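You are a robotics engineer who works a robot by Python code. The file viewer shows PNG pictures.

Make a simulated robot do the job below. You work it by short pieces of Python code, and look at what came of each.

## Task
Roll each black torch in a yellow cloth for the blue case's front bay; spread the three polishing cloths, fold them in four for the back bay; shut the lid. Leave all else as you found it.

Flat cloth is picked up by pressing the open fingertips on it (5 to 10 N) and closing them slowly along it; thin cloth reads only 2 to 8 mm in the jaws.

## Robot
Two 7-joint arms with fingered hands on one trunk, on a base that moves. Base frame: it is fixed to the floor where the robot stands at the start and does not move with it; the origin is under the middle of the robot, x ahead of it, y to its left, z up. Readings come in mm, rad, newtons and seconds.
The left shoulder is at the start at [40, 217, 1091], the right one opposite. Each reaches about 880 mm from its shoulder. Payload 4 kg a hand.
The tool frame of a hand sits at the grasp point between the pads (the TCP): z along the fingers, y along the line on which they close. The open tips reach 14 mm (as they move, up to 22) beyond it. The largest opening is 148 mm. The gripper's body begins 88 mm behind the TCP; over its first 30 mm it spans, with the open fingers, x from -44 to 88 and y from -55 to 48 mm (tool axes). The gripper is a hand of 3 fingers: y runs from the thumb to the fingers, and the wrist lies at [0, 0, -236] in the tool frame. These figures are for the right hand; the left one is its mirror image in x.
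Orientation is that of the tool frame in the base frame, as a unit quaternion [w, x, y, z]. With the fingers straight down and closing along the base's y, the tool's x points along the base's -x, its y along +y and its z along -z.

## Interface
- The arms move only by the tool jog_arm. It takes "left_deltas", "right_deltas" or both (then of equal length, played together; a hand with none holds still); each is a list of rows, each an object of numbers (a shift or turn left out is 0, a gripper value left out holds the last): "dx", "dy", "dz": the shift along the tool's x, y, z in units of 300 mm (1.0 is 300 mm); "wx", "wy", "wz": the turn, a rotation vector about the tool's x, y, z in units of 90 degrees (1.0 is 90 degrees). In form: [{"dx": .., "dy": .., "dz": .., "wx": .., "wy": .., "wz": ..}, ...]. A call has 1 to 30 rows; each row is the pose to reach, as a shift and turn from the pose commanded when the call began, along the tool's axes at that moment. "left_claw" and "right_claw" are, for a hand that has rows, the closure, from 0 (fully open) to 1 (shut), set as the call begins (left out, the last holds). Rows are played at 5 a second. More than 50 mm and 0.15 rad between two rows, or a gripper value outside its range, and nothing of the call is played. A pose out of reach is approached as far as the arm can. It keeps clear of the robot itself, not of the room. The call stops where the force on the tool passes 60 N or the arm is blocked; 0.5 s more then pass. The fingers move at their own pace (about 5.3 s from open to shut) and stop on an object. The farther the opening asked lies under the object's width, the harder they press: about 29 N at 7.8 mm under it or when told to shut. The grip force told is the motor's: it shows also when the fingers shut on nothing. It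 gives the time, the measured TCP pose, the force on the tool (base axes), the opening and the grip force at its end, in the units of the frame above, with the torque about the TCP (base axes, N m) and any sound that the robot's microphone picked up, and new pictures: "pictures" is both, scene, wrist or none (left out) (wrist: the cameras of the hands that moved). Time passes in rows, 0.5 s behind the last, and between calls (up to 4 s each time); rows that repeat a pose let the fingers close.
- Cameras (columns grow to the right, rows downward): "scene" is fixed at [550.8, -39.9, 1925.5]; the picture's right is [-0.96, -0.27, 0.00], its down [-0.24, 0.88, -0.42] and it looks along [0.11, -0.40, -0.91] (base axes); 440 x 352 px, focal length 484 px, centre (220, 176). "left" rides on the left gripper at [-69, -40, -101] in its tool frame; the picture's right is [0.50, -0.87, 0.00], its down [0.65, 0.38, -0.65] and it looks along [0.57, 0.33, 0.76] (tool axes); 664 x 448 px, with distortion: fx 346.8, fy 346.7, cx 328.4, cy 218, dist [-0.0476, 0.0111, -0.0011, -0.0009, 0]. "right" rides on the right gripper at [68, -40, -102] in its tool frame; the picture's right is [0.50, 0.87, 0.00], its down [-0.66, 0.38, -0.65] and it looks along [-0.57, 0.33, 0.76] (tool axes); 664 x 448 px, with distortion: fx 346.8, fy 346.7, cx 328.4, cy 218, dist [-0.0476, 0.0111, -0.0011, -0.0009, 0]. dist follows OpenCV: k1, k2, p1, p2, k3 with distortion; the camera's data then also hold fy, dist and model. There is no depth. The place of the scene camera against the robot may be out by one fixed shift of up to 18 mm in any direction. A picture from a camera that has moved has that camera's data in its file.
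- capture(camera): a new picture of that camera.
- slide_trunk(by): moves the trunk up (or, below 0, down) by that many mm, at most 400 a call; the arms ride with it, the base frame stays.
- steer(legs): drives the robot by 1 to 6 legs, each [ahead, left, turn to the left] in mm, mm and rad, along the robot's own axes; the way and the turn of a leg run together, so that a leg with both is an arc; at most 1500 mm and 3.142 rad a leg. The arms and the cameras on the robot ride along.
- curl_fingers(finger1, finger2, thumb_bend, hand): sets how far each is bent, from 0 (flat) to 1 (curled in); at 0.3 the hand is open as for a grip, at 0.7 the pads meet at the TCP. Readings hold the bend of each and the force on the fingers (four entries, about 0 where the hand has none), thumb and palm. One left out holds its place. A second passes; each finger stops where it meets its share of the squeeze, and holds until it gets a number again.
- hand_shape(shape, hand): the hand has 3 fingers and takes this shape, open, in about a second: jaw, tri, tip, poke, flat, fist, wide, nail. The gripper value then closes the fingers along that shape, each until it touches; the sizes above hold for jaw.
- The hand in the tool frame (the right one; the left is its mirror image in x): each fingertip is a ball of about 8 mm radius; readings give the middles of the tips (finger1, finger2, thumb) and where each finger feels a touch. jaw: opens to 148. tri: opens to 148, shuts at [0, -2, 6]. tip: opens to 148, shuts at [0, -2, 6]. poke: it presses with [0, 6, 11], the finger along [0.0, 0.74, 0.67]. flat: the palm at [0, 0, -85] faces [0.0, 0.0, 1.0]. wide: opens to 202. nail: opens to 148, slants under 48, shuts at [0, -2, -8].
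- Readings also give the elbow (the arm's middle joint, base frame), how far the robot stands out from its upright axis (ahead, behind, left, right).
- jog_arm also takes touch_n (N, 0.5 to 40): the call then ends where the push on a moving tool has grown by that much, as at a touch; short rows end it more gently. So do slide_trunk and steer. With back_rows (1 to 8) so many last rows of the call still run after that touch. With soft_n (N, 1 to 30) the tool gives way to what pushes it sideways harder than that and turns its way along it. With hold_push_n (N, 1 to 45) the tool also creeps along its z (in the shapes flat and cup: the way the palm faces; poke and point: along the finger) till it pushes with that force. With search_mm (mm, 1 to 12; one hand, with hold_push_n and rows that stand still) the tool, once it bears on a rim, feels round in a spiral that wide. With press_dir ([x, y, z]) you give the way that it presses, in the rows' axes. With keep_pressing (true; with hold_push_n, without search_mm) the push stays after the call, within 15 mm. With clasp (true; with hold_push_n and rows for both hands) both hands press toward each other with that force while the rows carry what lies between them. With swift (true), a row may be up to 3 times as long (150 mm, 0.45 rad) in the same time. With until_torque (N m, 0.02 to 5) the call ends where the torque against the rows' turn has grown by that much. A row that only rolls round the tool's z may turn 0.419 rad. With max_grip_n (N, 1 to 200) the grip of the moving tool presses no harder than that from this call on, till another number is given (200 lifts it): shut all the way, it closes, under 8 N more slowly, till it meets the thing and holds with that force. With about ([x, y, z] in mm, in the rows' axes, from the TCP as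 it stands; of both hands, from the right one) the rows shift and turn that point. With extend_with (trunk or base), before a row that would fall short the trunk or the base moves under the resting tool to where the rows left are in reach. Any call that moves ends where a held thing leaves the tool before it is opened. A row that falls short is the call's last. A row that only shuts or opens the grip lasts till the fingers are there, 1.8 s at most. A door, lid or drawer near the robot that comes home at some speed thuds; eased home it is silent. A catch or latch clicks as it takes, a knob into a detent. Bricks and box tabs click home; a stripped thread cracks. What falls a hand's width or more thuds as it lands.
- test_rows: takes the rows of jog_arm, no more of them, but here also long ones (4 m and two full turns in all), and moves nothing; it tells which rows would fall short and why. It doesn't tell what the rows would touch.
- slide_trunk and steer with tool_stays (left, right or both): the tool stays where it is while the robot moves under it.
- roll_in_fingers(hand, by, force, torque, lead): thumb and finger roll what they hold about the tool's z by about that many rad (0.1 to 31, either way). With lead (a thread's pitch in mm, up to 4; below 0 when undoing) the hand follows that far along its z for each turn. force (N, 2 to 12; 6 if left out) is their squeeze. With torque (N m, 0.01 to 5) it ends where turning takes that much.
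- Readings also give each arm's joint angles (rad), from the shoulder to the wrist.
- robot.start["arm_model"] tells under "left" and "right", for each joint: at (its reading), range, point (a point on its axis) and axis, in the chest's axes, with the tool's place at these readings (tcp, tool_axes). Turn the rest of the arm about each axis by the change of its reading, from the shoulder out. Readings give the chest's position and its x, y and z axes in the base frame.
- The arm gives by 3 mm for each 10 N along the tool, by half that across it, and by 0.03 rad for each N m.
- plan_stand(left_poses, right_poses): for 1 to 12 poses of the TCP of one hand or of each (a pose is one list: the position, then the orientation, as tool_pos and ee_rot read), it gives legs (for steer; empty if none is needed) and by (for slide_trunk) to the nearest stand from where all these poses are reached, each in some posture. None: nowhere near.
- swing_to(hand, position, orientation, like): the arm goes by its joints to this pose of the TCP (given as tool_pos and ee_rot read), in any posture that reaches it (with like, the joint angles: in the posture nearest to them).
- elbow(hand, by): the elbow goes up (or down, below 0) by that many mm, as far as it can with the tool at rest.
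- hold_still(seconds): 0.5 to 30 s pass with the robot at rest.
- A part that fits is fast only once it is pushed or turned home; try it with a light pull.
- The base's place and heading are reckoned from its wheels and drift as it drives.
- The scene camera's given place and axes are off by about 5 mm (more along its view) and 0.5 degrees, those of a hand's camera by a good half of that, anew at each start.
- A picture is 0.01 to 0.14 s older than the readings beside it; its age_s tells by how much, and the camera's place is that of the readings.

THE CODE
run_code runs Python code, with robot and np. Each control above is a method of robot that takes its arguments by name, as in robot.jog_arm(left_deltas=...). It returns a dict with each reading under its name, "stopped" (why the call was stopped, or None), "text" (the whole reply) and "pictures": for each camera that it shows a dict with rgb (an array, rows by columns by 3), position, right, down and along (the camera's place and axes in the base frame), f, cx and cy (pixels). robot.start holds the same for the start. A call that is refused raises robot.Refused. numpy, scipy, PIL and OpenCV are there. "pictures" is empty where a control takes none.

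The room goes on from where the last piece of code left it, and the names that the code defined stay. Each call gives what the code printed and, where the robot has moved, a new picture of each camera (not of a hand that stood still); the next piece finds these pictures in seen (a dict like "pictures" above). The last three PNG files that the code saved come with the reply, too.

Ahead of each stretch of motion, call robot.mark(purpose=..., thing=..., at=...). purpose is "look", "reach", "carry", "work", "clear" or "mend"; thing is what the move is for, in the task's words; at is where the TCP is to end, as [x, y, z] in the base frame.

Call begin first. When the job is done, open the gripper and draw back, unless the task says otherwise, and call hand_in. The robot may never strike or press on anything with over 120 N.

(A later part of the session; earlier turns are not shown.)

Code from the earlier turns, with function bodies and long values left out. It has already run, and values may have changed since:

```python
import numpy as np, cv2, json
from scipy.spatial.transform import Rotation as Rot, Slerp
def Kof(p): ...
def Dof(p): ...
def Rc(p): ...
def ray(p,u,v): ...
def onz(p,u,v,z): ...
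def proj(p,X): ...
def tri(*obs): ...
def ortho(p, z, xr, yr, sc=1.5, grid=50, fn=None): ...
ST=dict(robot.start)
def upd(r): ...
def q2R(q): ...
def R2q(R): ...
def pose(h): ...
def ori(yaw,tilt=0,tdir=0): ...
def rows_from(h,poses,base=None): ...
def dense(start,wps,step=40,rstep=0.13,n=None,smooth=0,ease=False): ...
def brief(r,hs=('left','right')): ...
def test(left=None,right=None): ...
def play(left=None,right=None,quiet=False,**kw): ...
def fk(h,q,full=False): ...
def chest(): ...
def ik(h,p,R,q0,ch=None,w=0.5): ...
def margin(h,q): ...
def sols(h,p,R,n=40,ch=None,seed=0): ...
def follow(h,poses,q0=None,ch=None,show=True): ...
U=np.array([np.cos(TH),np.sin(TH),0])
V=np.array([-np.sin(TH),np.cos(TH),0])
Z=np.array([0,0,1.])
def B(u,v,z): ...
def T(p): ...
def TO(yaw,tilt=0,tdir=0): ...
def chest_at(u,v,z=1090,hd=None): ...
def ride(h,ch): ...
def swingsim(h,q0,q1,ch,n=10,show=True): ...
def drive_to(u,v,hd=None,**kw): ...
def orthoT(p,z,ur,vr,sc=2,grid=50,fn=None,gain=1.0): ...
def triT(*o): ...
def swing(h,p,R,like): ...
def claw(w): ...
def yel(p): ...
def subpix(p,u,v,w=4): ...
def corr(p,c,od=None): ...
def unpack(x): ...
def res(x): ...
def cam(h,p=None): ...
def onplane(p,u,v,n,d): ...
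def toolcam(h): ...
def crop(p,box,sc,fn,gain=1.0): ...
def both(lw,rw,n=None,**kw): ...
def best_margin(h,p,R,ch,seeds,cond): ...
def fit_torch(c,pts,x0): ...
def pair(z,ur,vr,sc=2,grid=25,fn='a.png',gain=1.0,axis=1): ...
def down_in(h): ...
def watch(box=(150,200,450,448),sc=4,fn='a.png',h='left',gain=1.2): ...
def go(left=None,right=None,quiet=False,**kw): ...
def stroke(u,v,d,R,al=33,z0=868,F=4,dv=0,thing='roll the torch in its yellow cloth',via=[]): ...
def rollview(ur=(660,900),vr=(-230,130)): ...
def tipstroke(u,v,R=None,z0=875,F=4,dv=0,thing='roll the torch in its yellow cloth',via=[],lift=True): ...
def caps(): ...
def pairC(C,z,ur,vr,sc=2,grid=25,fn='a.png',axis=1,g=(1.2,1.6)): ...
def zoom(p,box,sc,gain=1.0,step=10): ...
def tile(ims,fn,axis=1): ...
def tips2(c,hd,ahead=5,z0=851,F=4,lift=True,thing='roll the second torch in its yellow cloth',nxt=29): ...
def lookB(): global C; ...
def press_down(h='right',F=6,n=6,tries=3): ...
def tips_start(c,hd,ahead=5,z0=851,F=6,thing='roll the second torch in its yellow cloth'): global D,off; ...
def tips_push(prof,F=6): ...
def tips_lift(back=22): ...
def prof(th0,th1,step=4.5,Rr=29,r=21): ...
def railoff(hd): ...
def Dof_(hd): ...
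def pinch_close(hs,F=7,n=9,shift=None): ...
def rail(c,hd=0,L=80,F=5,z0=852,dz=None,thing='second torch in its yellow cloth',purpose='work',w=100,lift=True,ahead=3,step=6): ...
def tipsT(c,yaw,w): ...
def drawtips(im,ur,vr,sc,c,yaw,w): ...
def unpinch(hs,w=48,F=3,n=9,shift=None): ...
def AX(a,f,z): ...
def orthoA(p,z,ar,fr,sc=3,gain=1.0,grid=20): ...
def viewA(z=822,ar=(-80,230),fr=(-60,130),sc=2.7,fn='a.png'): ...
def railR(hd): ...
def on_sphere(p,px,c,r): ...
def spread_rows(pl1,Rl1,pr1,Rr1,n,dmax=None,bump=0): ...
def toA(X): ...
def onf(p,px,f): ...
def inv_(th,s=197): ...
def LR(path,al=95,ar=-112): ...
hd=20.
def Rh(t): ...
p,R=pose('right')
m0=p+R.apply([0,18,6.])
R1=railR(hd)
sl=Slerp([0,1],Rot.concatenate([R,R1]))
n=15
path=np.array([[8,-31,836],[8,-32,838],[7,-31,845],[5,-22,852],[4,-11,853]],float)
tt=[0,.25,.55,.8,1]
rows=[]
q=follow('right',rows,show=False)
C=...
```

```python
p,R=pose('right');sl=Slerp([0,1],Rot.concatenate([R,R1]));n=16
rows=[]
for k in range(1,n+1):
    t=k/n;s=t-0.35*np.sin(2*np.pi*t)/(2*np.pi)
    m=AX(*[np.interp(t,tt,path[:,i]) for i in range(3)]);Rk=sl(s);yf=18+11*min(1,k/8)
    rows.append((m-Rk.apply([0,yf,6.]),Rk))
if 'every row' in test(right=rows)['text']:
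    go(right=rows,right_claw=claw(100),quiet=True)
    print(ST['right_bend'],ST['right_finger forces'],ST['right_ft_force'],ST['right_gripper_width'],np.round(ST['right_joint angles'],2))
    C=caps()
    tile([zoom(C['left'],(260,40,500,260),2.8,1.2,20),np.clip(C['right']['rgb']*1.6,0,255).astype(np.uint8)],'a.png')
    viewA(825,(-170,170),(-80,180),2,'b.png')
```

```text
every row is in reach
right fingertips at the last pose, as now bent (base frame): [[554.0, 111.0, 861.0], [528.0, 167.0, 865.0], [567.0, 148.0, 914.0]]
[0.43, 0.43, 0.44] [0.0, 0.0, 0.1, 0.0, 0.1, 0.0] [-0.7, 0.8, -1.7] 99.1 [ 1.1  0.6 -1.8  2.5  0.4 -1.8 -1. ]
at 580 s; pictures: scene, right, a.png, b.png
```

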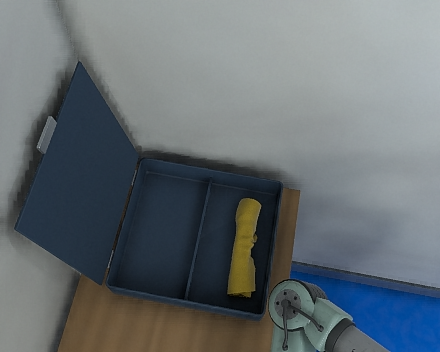

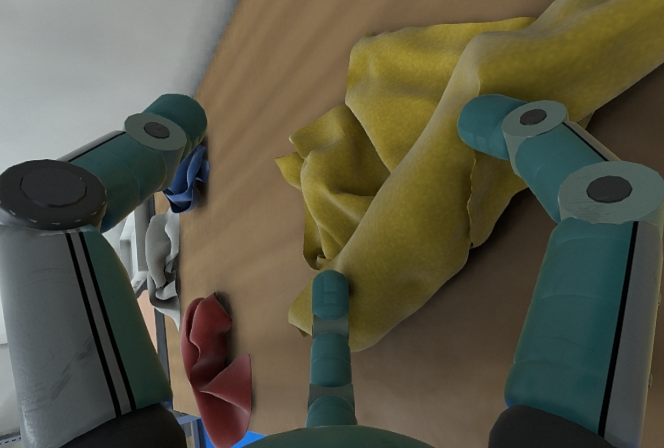

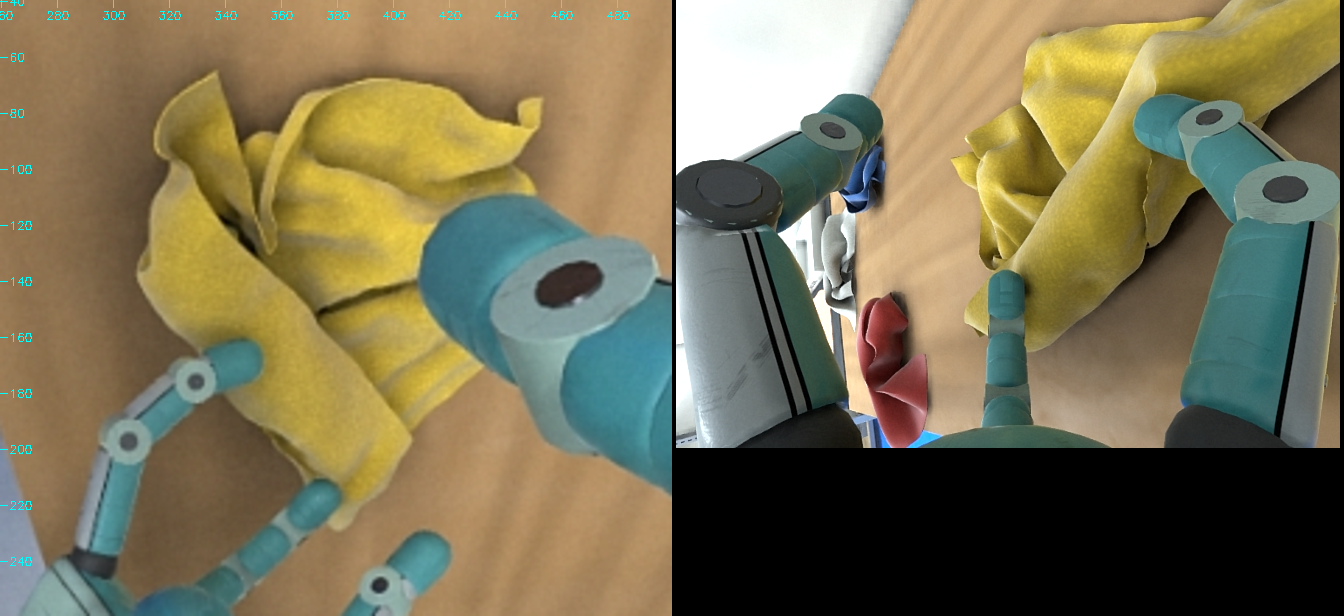

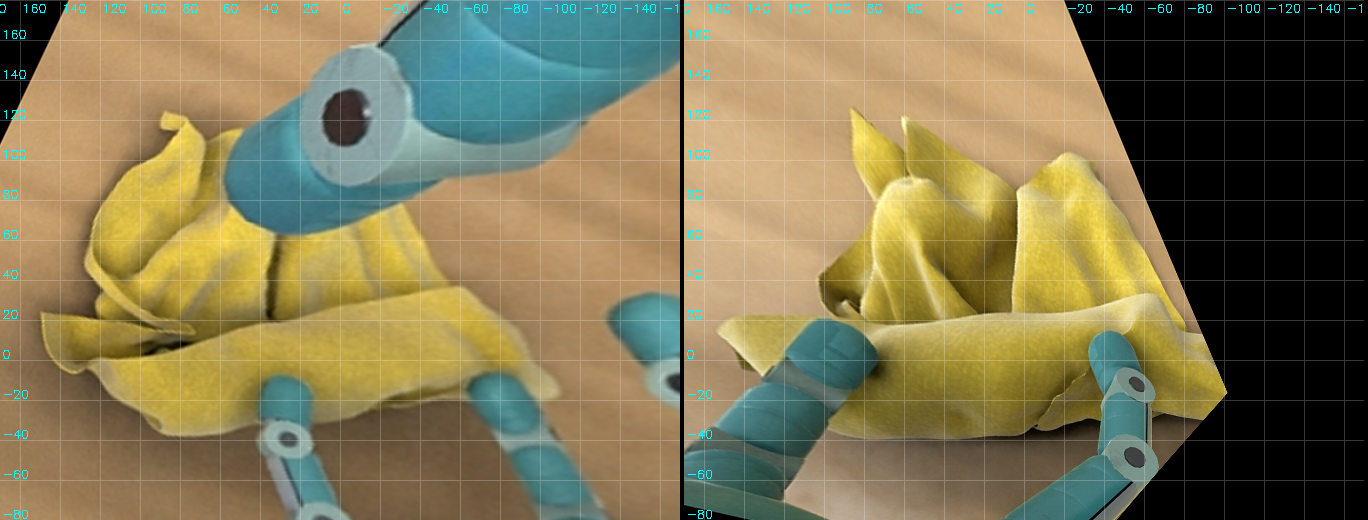

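```python
c=T(AX(4,-13,0))[:2]
rail(c,hd=hd,L=84,F=5.5,z0=851,lift=False)
p,R=pose('right');o=railoff(hd);D=Dof_(hd)
e=p.copy();e[2]=880+o[2];e2=e-D*40;e2[2]=888+o[2]
go(right=dense((p,R),[(e,R),(e2,R)],step=20,smooth=1),quiet=True)
C=caps()
tile([zoom(C['left'],(260,40,500,260),2.8,1.2,20),np.clip(C['right']['rgb']*1.6,0,255).astype(np.uint8)],'a.png')
viewA(825,(-170,170),(-80,180),2,'b.png')
```

```text
touch tip [548.1  92.7 844.1] [1.0, 0.2, 6.5] [0.0, 7.1, 0.0, 0.1, 0.1, 0.0] 99.3
end tip [625.8 122.7 840. ] [-0.8, 1.2, 4.9] None
at 588 s; pictures: scene, right, a.png, b.png
```

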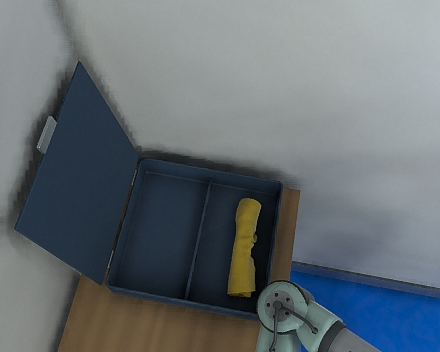

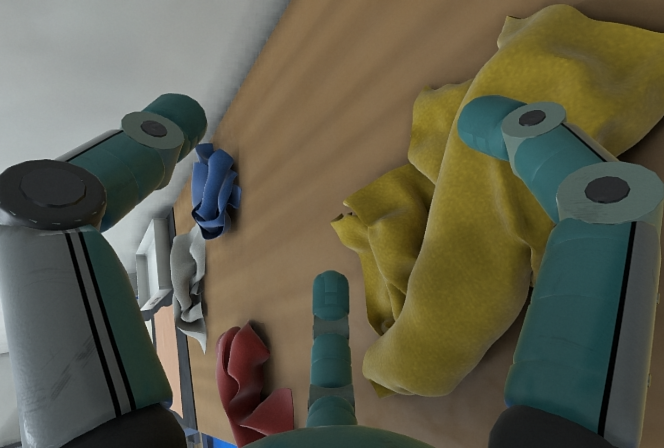

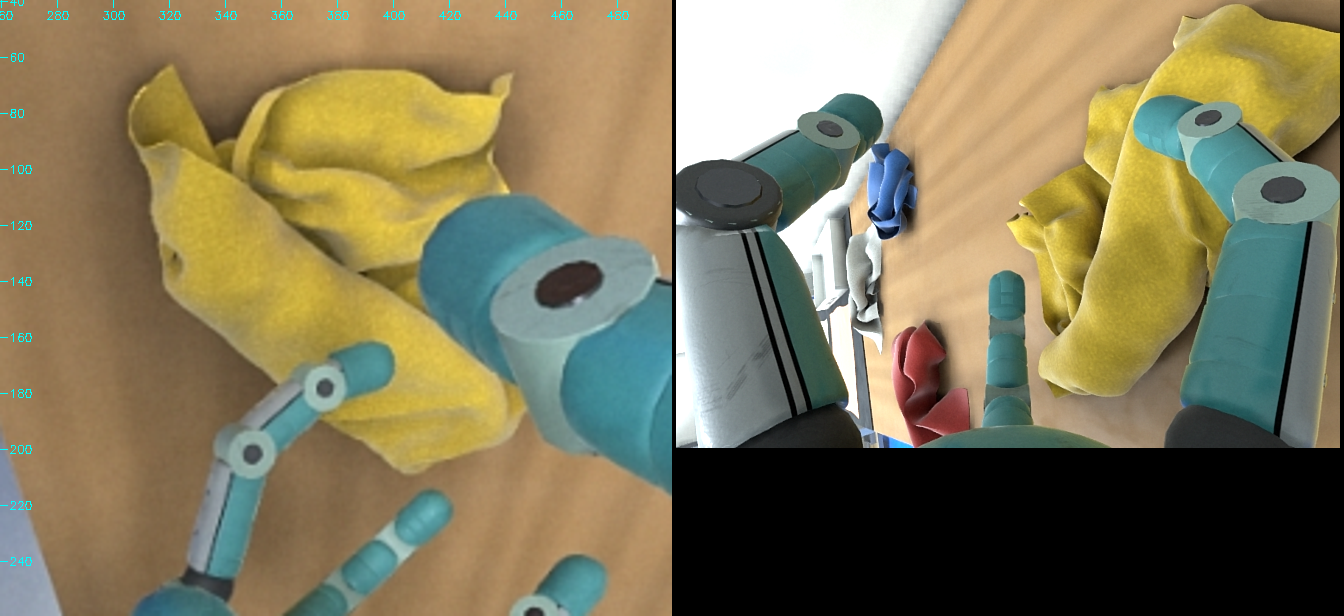

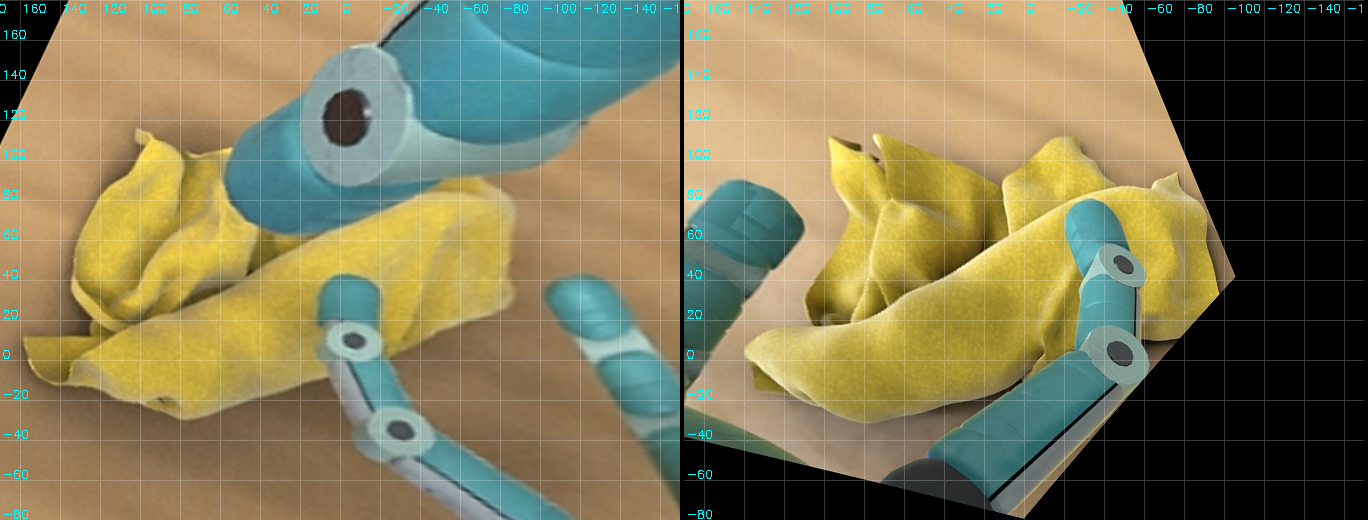

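```python
robot.mark(purpose='look',thing='second torch in its yellow cloth',at=pose('left')[0].tolist())
p,R=pose('left');tg=(B(545,285,1010),TO(118,8,-60))
go(left=dense((p,R),[tg],n=10),left_claw=claw(135),quiet=True)
C=caps()
m=proj(C['left'],AX(20,40,820))[0];x0,y0=int(m[0]-130),max(0,int(m[1]-120))
tile([zoom(C['left'],(x0,y0,x0+260,y0+240),2.8,1.2,20),zoom(C['right'],(320,0,664,420),1.6,1.7,20)],'a.png')
viewA(825,(-130,170),(-60,150),2.3,'b.png');print(toA(C['left']['position']),toA(C['right']['position']))
```

```text
[ 270.5   81.4 1100. ] [-71.4 -30.8 992.2]
at 590 s; pictures: scene, left, a.png, b.png
```

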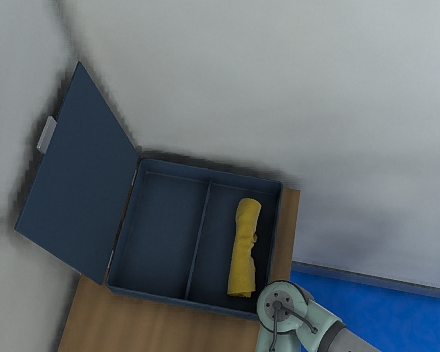

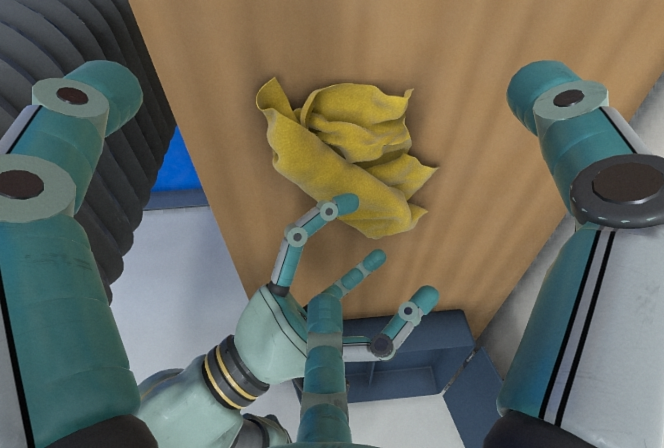

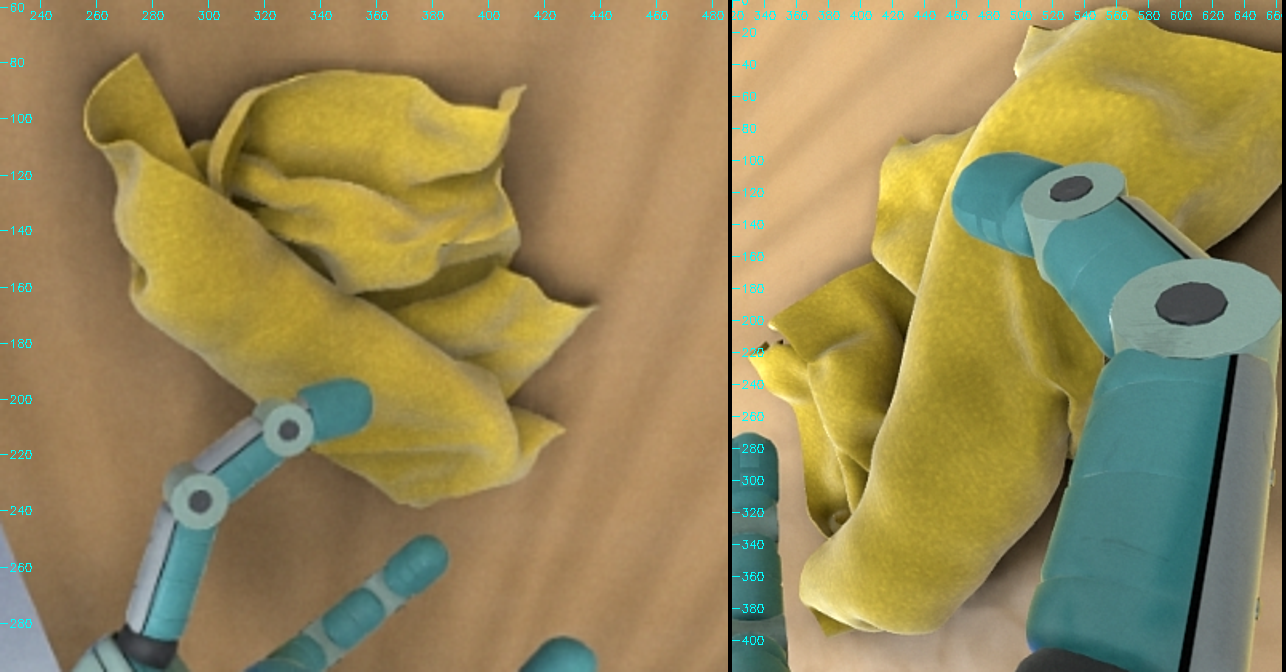

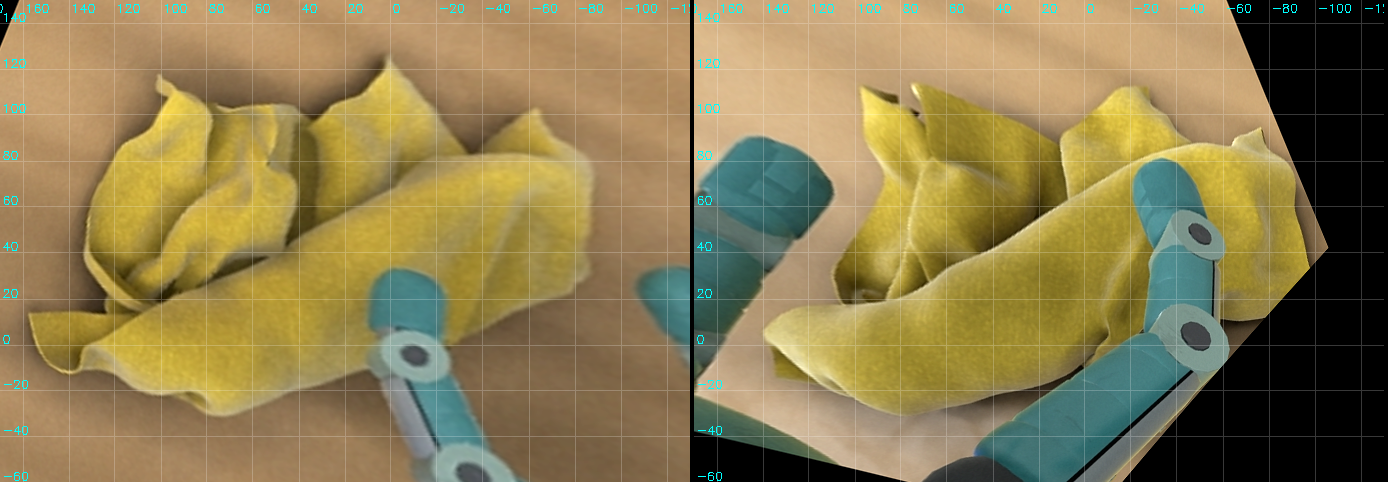

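```python
def orthoraw(p,z,ur,vr,sc):
    H=int((ur[1]-ur[0])*sc);W=int((vr[1]-vr[0])*sc)
    vv,uu=np.mgrid[0:H,0:W];X=np.outer(ur[1]-vv.ravel()/sc,U)+np.outer(vr[1]-uu.ravel()/sc,V)+Z*z
    m=proj(p,X).astype(np.float32);g=p.get('_g')
    return cv2.remap(g,m[:,0].reshape(H,W),m[:,1].reshape(H,W),cv2.INTER_LINEAR)
def sweep(p1,p2,ur,vr,zs,sc=1.0,win=4.0,hp=(0.9,3.5)):
    for p in(p1,p2): p['_g']=np.log(p['rgb'][...,:2].astype(np.float32).mean(2)+5)
    S=[]
    for z in zs:
        a,b=[orthoraw(p,z,ur,vr,sc) for p in(p1,p2)]
        a,b=[cv2.GaussianBlur(x,(0,0),hp[0]*sc)-cv2.GaussianBlur(x,(0,0),hp[1]*sc) for x in(a,b)]
        G=lambda x:cv2.GaussianBlur(x,(0,0),win*sc)
        S.append(G(a*b)/np.sqrt(G(a*a)*G(b*b)+1e-9))
    S=np.array(S);return S
zs=np.arange(800,866,1.0);ur=(490,720);vr=(0,280)
S=sweep(C['left'],C['right'],ur,vr,zs)
Sm=np.array([cv2.GaussianBlur(s,(0,0),2) for s in S]);zz=zs[Sm.argmax(0)];cf=Sm.max(0)
im=cv2.applyColorMap(((zz-800)/65*255).astype(np.uint8),cv2.COLORMAP_JET)[...,::-1].copy();im[cf<0.45]=0
im=cv2.resize(im,None,fx=2.4,fy=2.4,interpolation=cv2.INTER_NEAREST)
tile([im,orthoT(C['left'],830,ur,vr,2.4,25,None,1.2)],'a.png')
```

```text
at 590 s; pictures: a.png
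```

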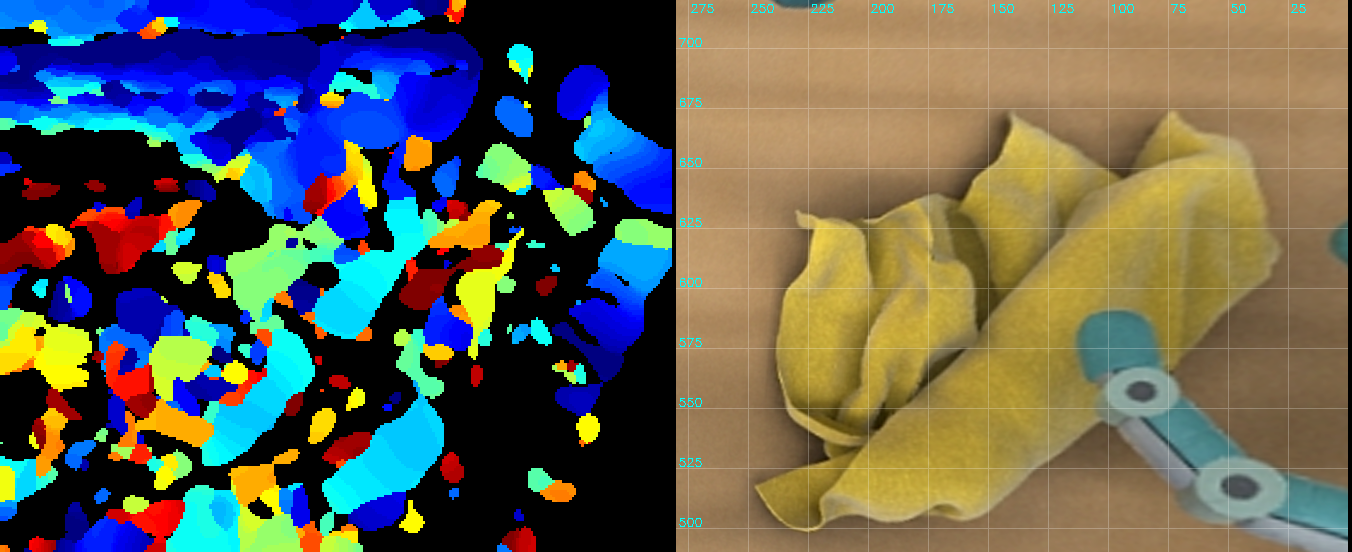

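```python
hd=42.;A0=np.array([574.,121.]);fa=np.array([np.cos(np.radians(hd)),np.sin(np.radians(hd))]);ea=np.array([-fa[1],fa[0]])
RT=64;RL=3.0
R=railR(hd);o=railoff(hd);D=Dof_(hd);tip=AX(-6,-2,853)
t=test(right=dense(pose('right'),[(tip+o+Z*16,R),(tip+o,R),(tip+o+D*80-Z*20,R)],step=22))
if 'every row' in t['text']:
    rail(T(AX(-6,-2,0))[:2],hd=hd,L=42,F=5.5,z0=853,dz=4,lift=False,ahead=0)
    print(ST['right_finger forces'],ST['right_touch'])
    C=caps()
    tile([zoom(C['left'],(x0,y0,x0+260,y0+240),2.8,1.2,20),np.clip(C['right']['rgb']*1.6,0,255).astype(np.uint8)],'a.png')
    viewA(825,(-150,150),(-60,150),2.3,'b.png')
```

```text
every row is in reach
right fingertips at the last pose, as now bent (base frame): [[656.0, 188.0, 830.0], [583.0, 256.0, 835.0], [648.0, 247.0, 911.0]]
touch tip [576.4 114.9 844.8] [0.9, 1.1, 5.7] [0.0, 6.6, 0.0, 0.1, 0.0, 0.1] 98.5
end tip [607.5 142.6 847.1] [0.7, 0.6, 6.0] None
[1.5, 3.7, 0.0, 0.0, 0.1, 0.0] [[57.4, 41.4, -27.3], [-59.1, 44.6, -12.5], None]
at 595 s; pictures: scene, right, a.png, b.png
```

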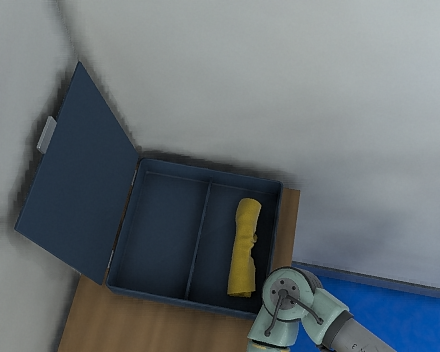

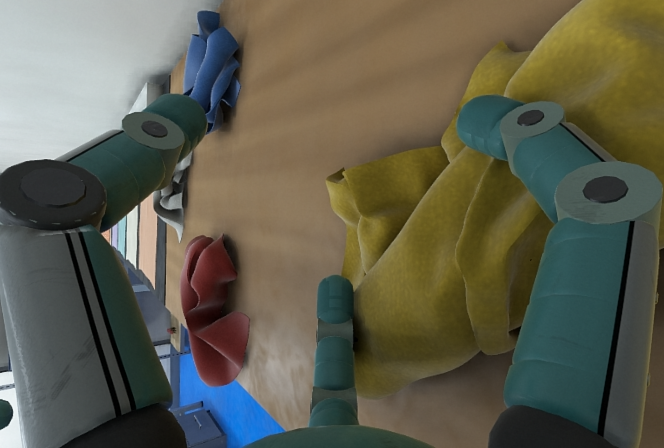

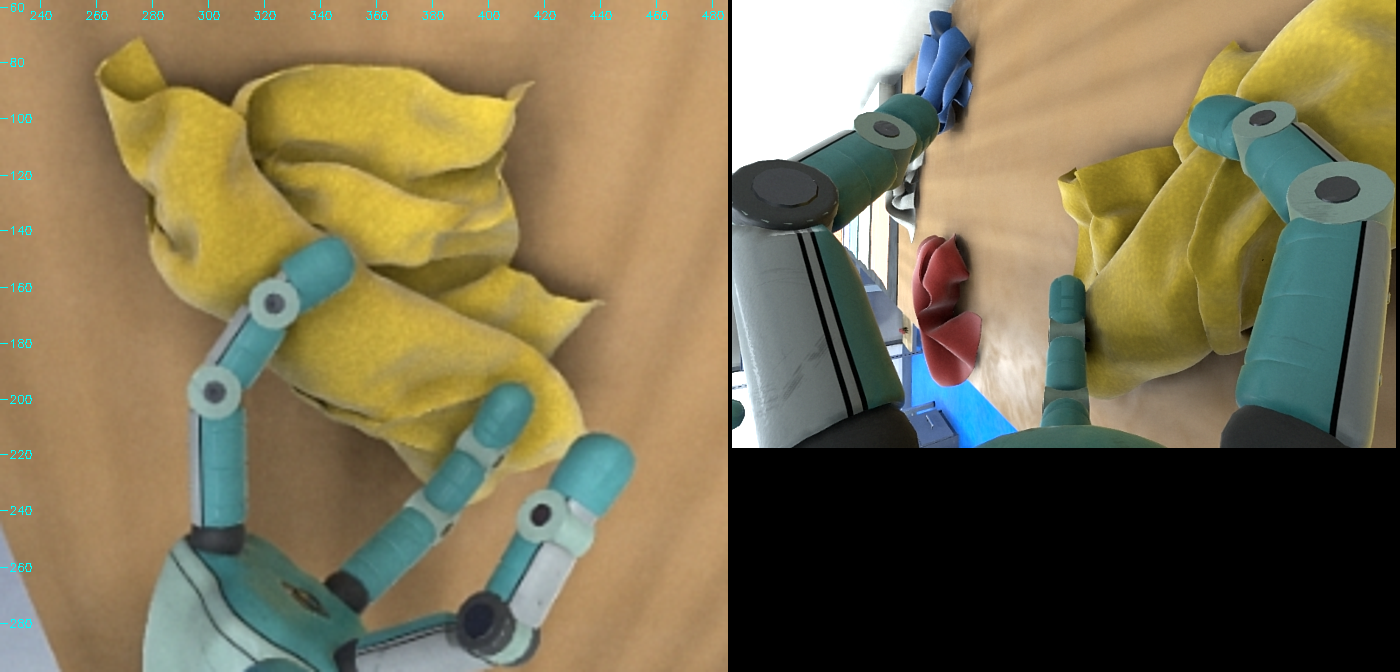

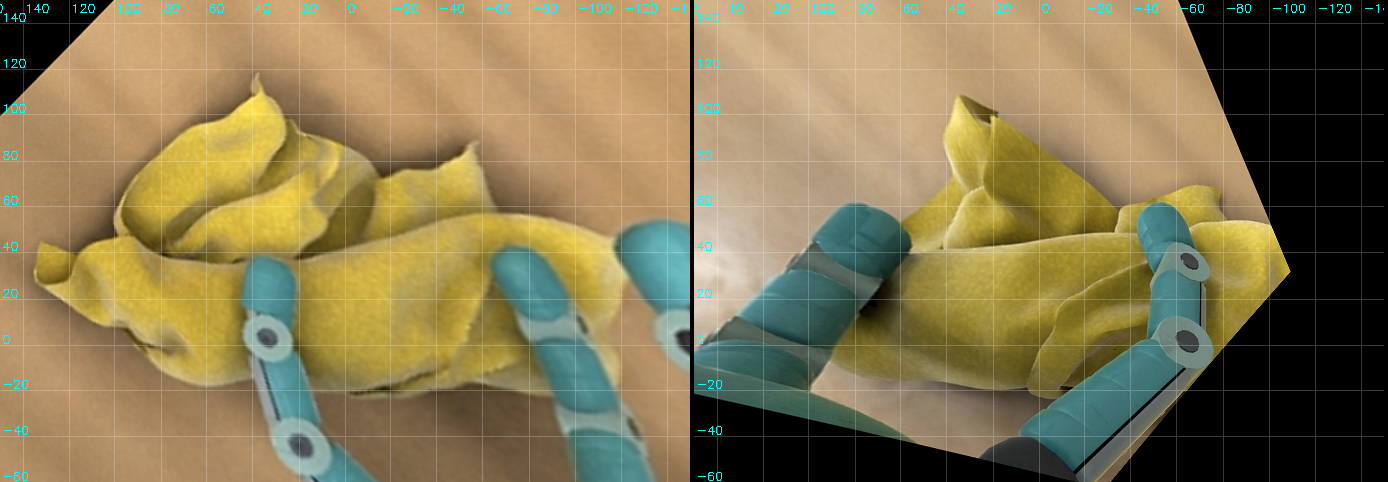

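```python
def touches(h='right'):
    p,R=pose(h);return [None if t is None else toA(p+R.apply(t)).tolist() for t in ST[h+'_touch']]
print(touches())
def roll_on(L,dz,F=5.5,step=6):
    p,R=pose('right');n=int(L/step);D=Dof_(hd)
    robot.mark(purpose='work',thing='second torch in its yellow cloth',at=(p+D*L).tolist())
    r=go(right=[(p+(D*L-Z*dz)*k/n,R) for k in range(1,n+1)],hold_push_n=F,press_dir=down_in('right'),quiet=True)
    print('end tip',toA(pose('right')[0]-railoff(hd)),ST['right_ft_force'],ST['right_finger forces'],touches(),r['stopped'])
def show():
    global C
    C=caps()
    tile([zoom(C['left'],(x0,y0,x0+260,y0+240),2.8,1.2,20),np.clip(C['right']['rgb']*1.6,0,255).astype(np.uint8)],'a.png')
    viewA(825,(-150,150),(-60,150),2.3,'b.png')
roll_on(42,9);show()
```

```text
[[-64.0, 4.3, 847.5], [52.9, 15.5, 844.6], None]
end tip [ -6.   81.6 836.4] [-0.5, 1.1, -1.3] [0.0, 0.0, 0.1, 0.0, 0.0, 0.0] [[-63.7, 46.6, 836.9], [53.2, 57.9, 833.4], None] None
at 597 s; pictures: scene, right, a.png, b.png
```

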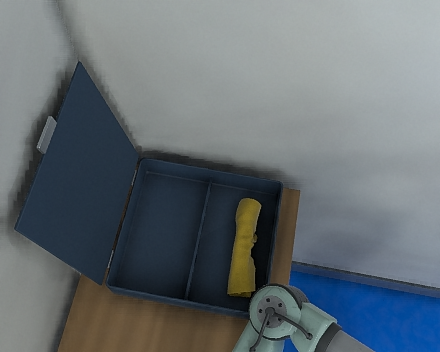

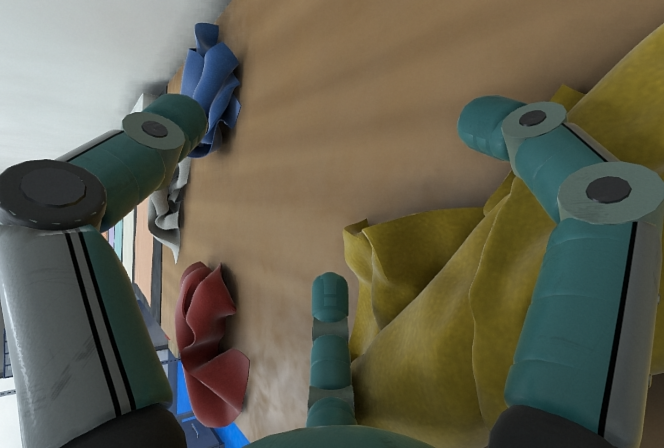

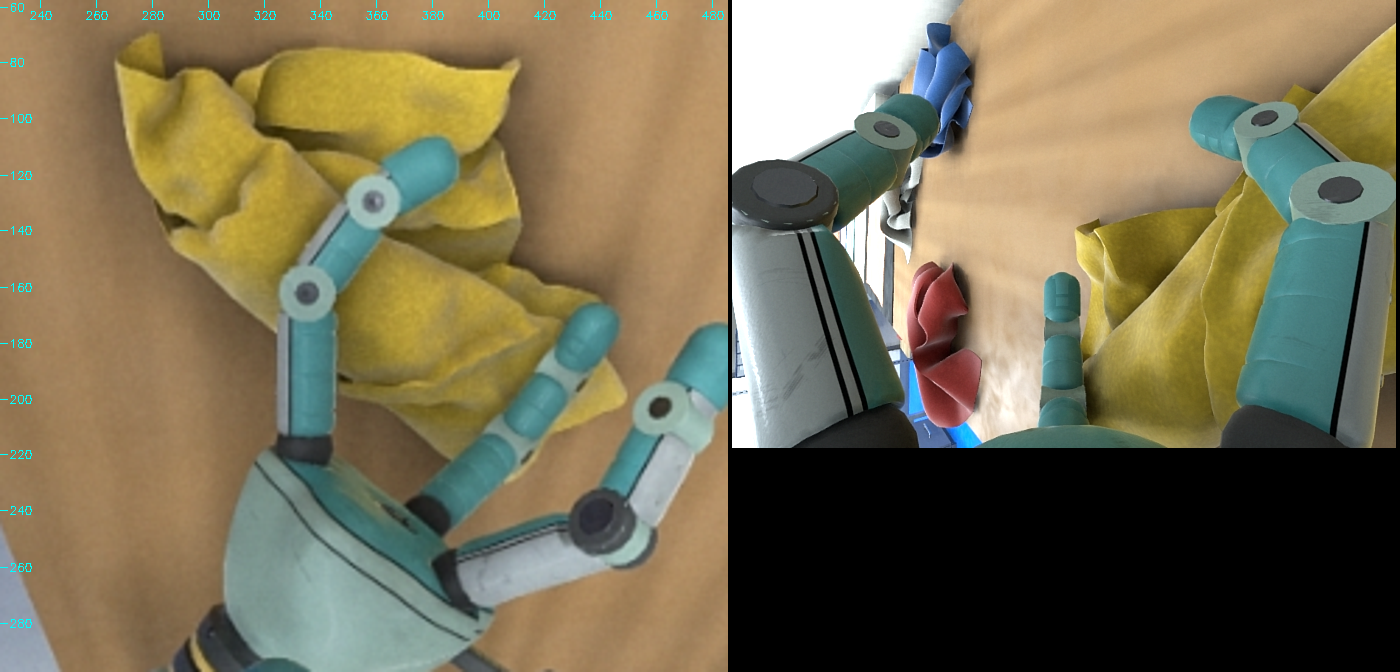

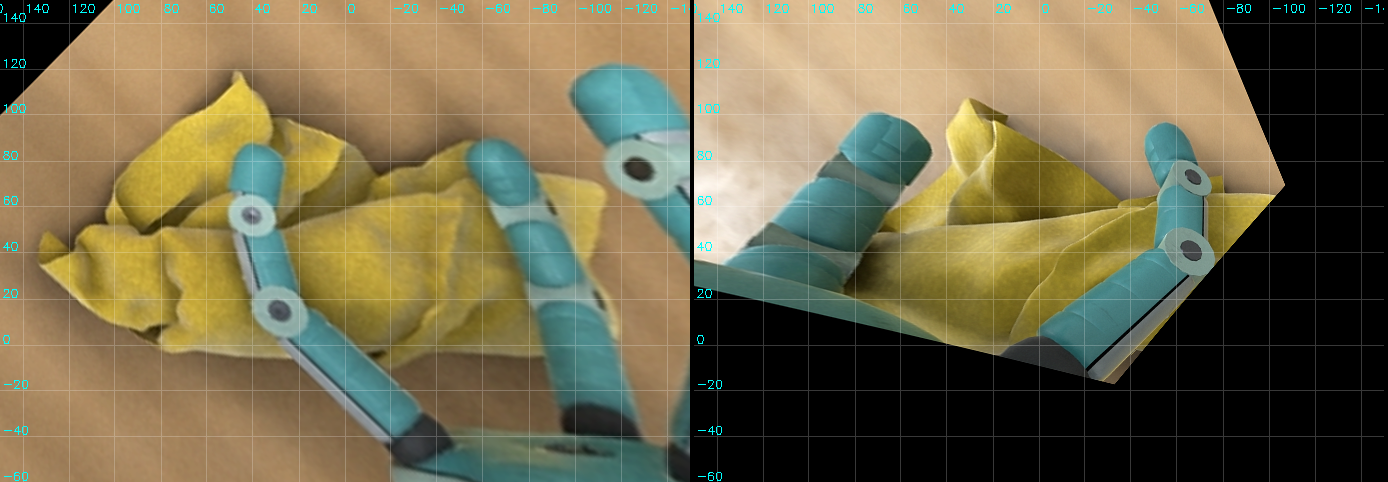

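```python
def restroke(a,f,L=66,dz=6,F=6,z0=853,hd2=None):
    h=hd if hd2 is None else hd2
    p,R=pose('right');R1=railR(h);o=railoff(h);tip=AX(a,f,z0)
    e=p.copy();e[2]=872+o[2];e[:2]+=0.3*((tip+o)[:2]-p[:2])
    rows=dense((p,R),[(e,R),(tip+o+Z*17,R1),(tip+o,R1)],step=16,smooth=1)
    robot.mark(purpose='work',thing='second torch in its yellow cloth',at=(tip+o+Dof_(h)*L).tolist())
    if 'every row' not in test(right=rows)['text']: return
    go(right=rows,quiet=True);press_down(F=F)
    print('touch',toA(pose('right')[0]-o),ST['right_ft_force'],ST['right_finger forces'],touches())
    p,R=pose('right');n=int(L/5.5);D=Dof_(h)
    r=go(right=[(p+D*L*k/n-Z*dz*(k/n)**2,R) for k in range(1,n+1)],hold_push_n=F,press_dir=down_in('right'),quiet=True)
    print('end tip',toA(pose('right')[0]-o),ST['right_ft_force'],ST['right_finger forces'],touches(),r['stopped'])
RT=67;RL=3.0
restroke(2,21,L=72,dz=8,hd2=40);show()
```

```text
every row is in reach
right fingertips at the last pose, as now bent (base frame): [[610.0, 150.0, 850.0], [539.0, 222.0, 855.0], [602.0, 207.0, 932.0]]
touch [  1.5  21.  848.1] [1.4, 0.7, 7.6] [0.2, 6.8, 0.0, 0.0, 0.0, 0.0] [None, [54.1, 23.7, 845.0], None]
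end tip [ -0.1  93.2 838.2] [-0.5, 1.4, -1.4] [0.0, 0.0, 0.1, 0.1, 0.0, 0.1] [None, [52.3, 95.6, 834.8], None] None
at 604 s; pictures: scene, right, a.png, b.png
```

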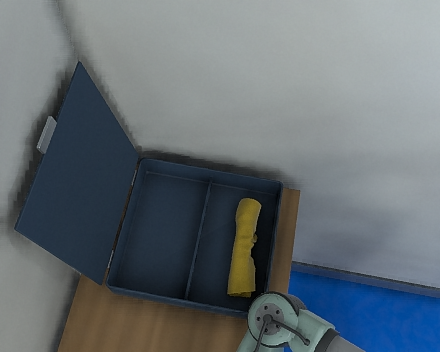

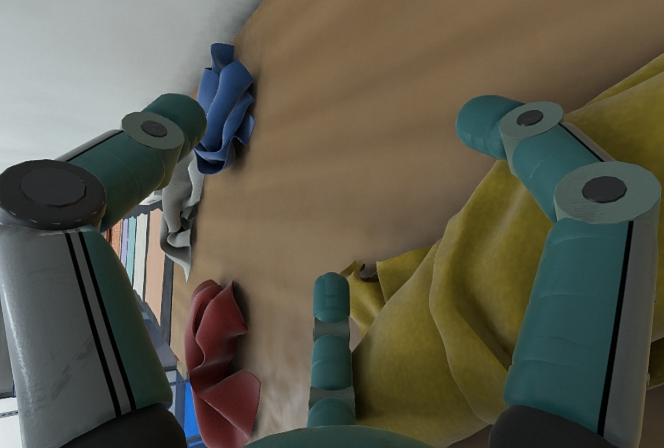

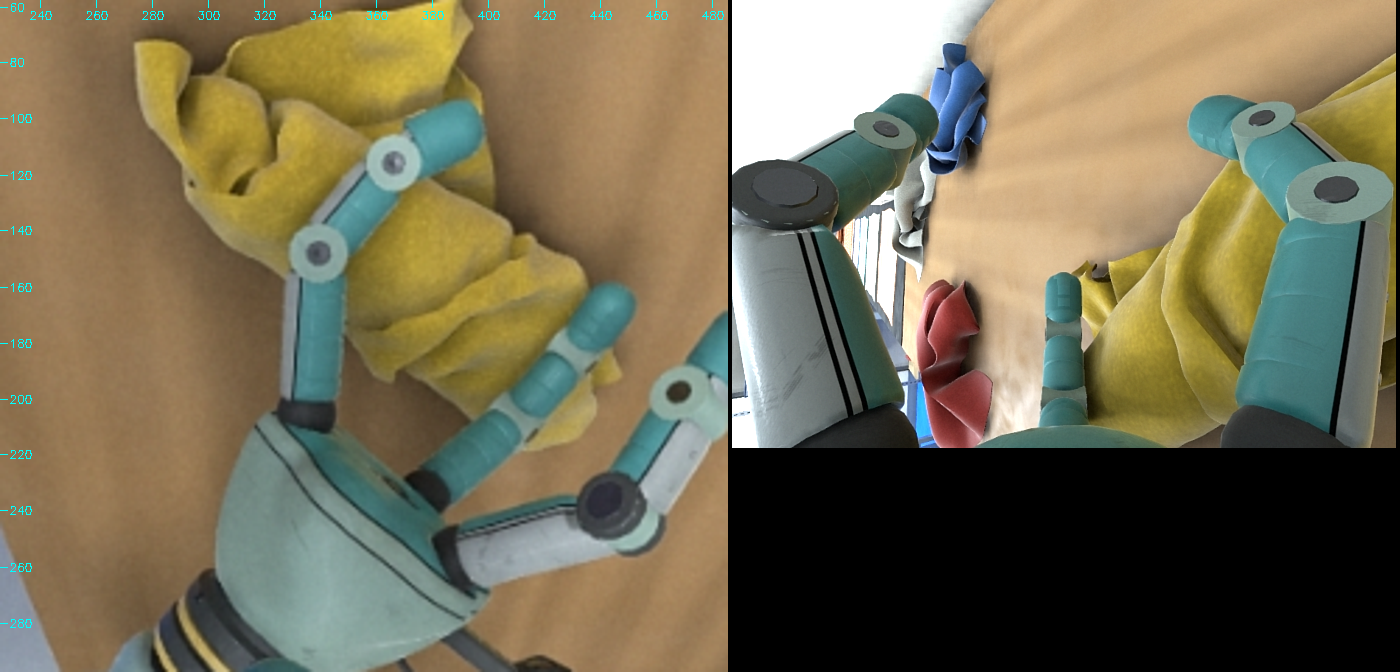

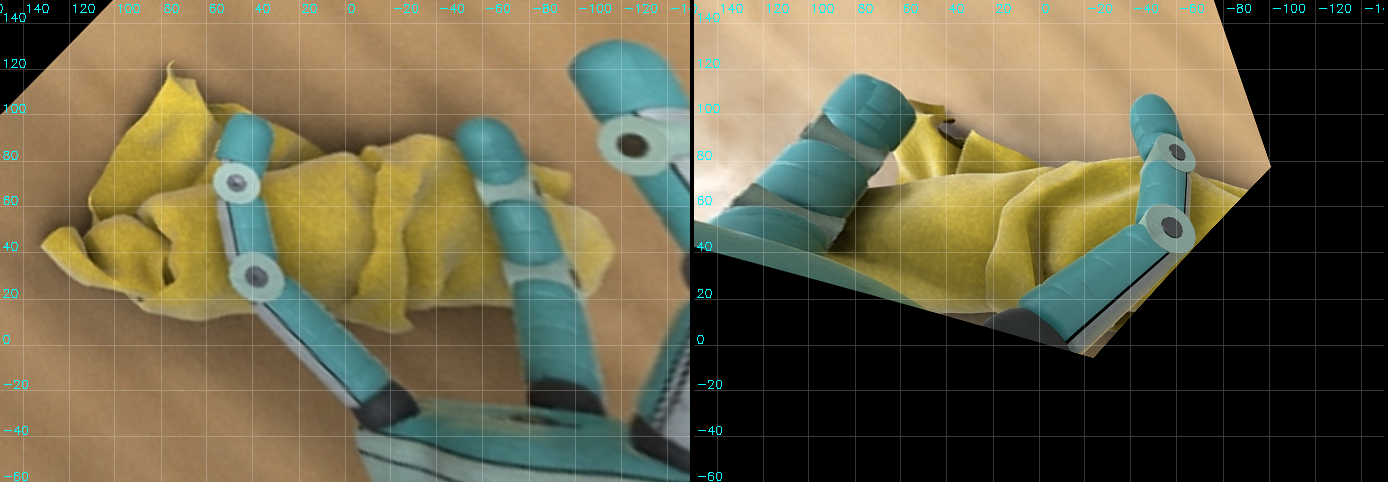

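```python
restroke(2,38,L=78,dz=19,hd2=40,z0=855);show()
```

```text
every row is in reach
right fingertips at the last pose, as now bent (base frame): [[621.0, 163.0, 852.0], [550.0, 232.0, 857.0], [613.0, 219.0, 935.0]]
touch [  1.4  37.3 846. ] [0.3, 0.7, 5.8] [0.0, 6.9, 0.1, 0.0, 0.0, 0.1] [None, [55.0, 40.4, 844.7], None]
end tip [ -1.2 115.5 841.5] [0.2, 1.4, 0.7] [0.2, 0.0, 0.1, 0.1, 0.1, 0.1] [None, [52.0, 118.5, 839.4], None] None
at 611 s; pictures: scene, right, a.png, b.png
```

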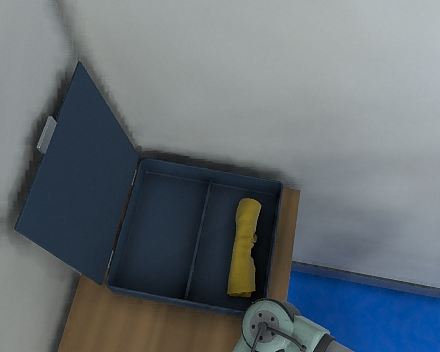

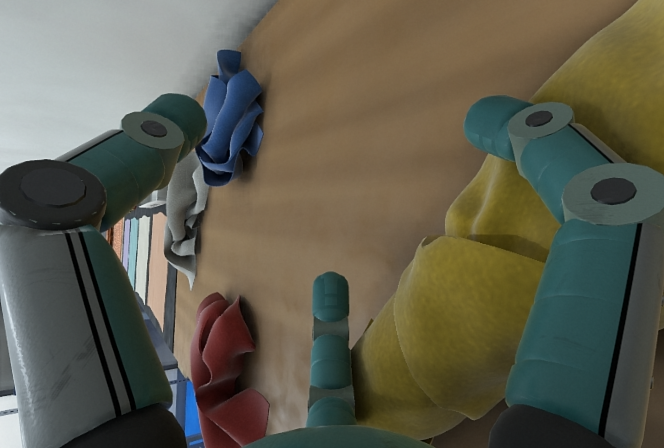

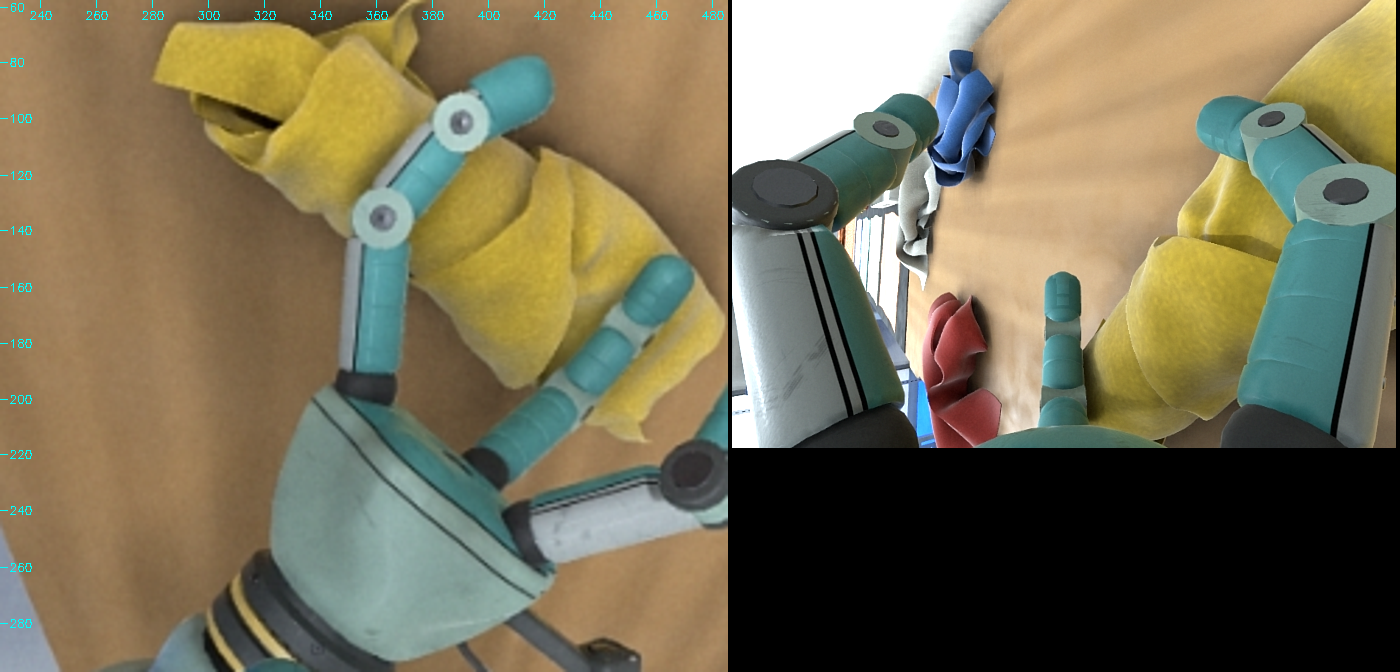

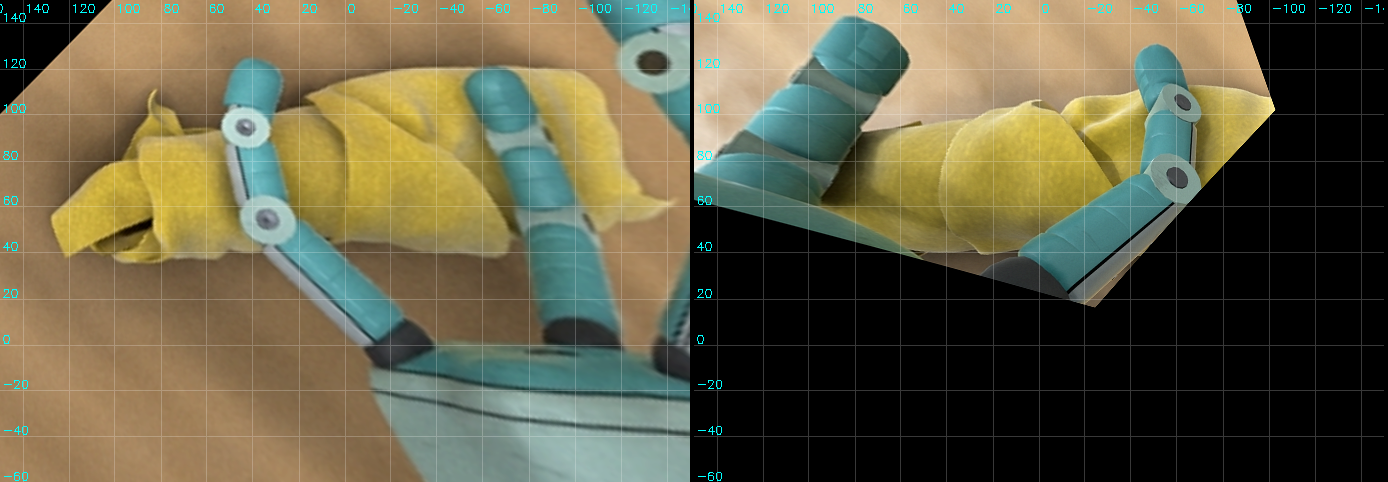

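```python
p,R=pose('right')
Rg=TO(90+48,15,48)
rows=dense((p,R),[(p+Z*30,R),(AX(0,55,935),Rg)],step=20,smooth=1)
robot.mark(purpose='reach',thing='second torch rolled in its yellow cloth',at=rows[-1][0].tolist())
if 'every row' in test(right=rows)['text']:
    go(right=rows,right_claw=claw(118),quiet=True)
    x0,y0=250,20
    show()
```

```text
every row is in reach
right fingertips at the last pose, as now bent (base frame): [[622.0, 156.0, 920.0], [543.0, 218.0, 920.0], [634.0, 255.0, 943.0]]
at 614 s; pictures: scene, right, a.png, b.png
```

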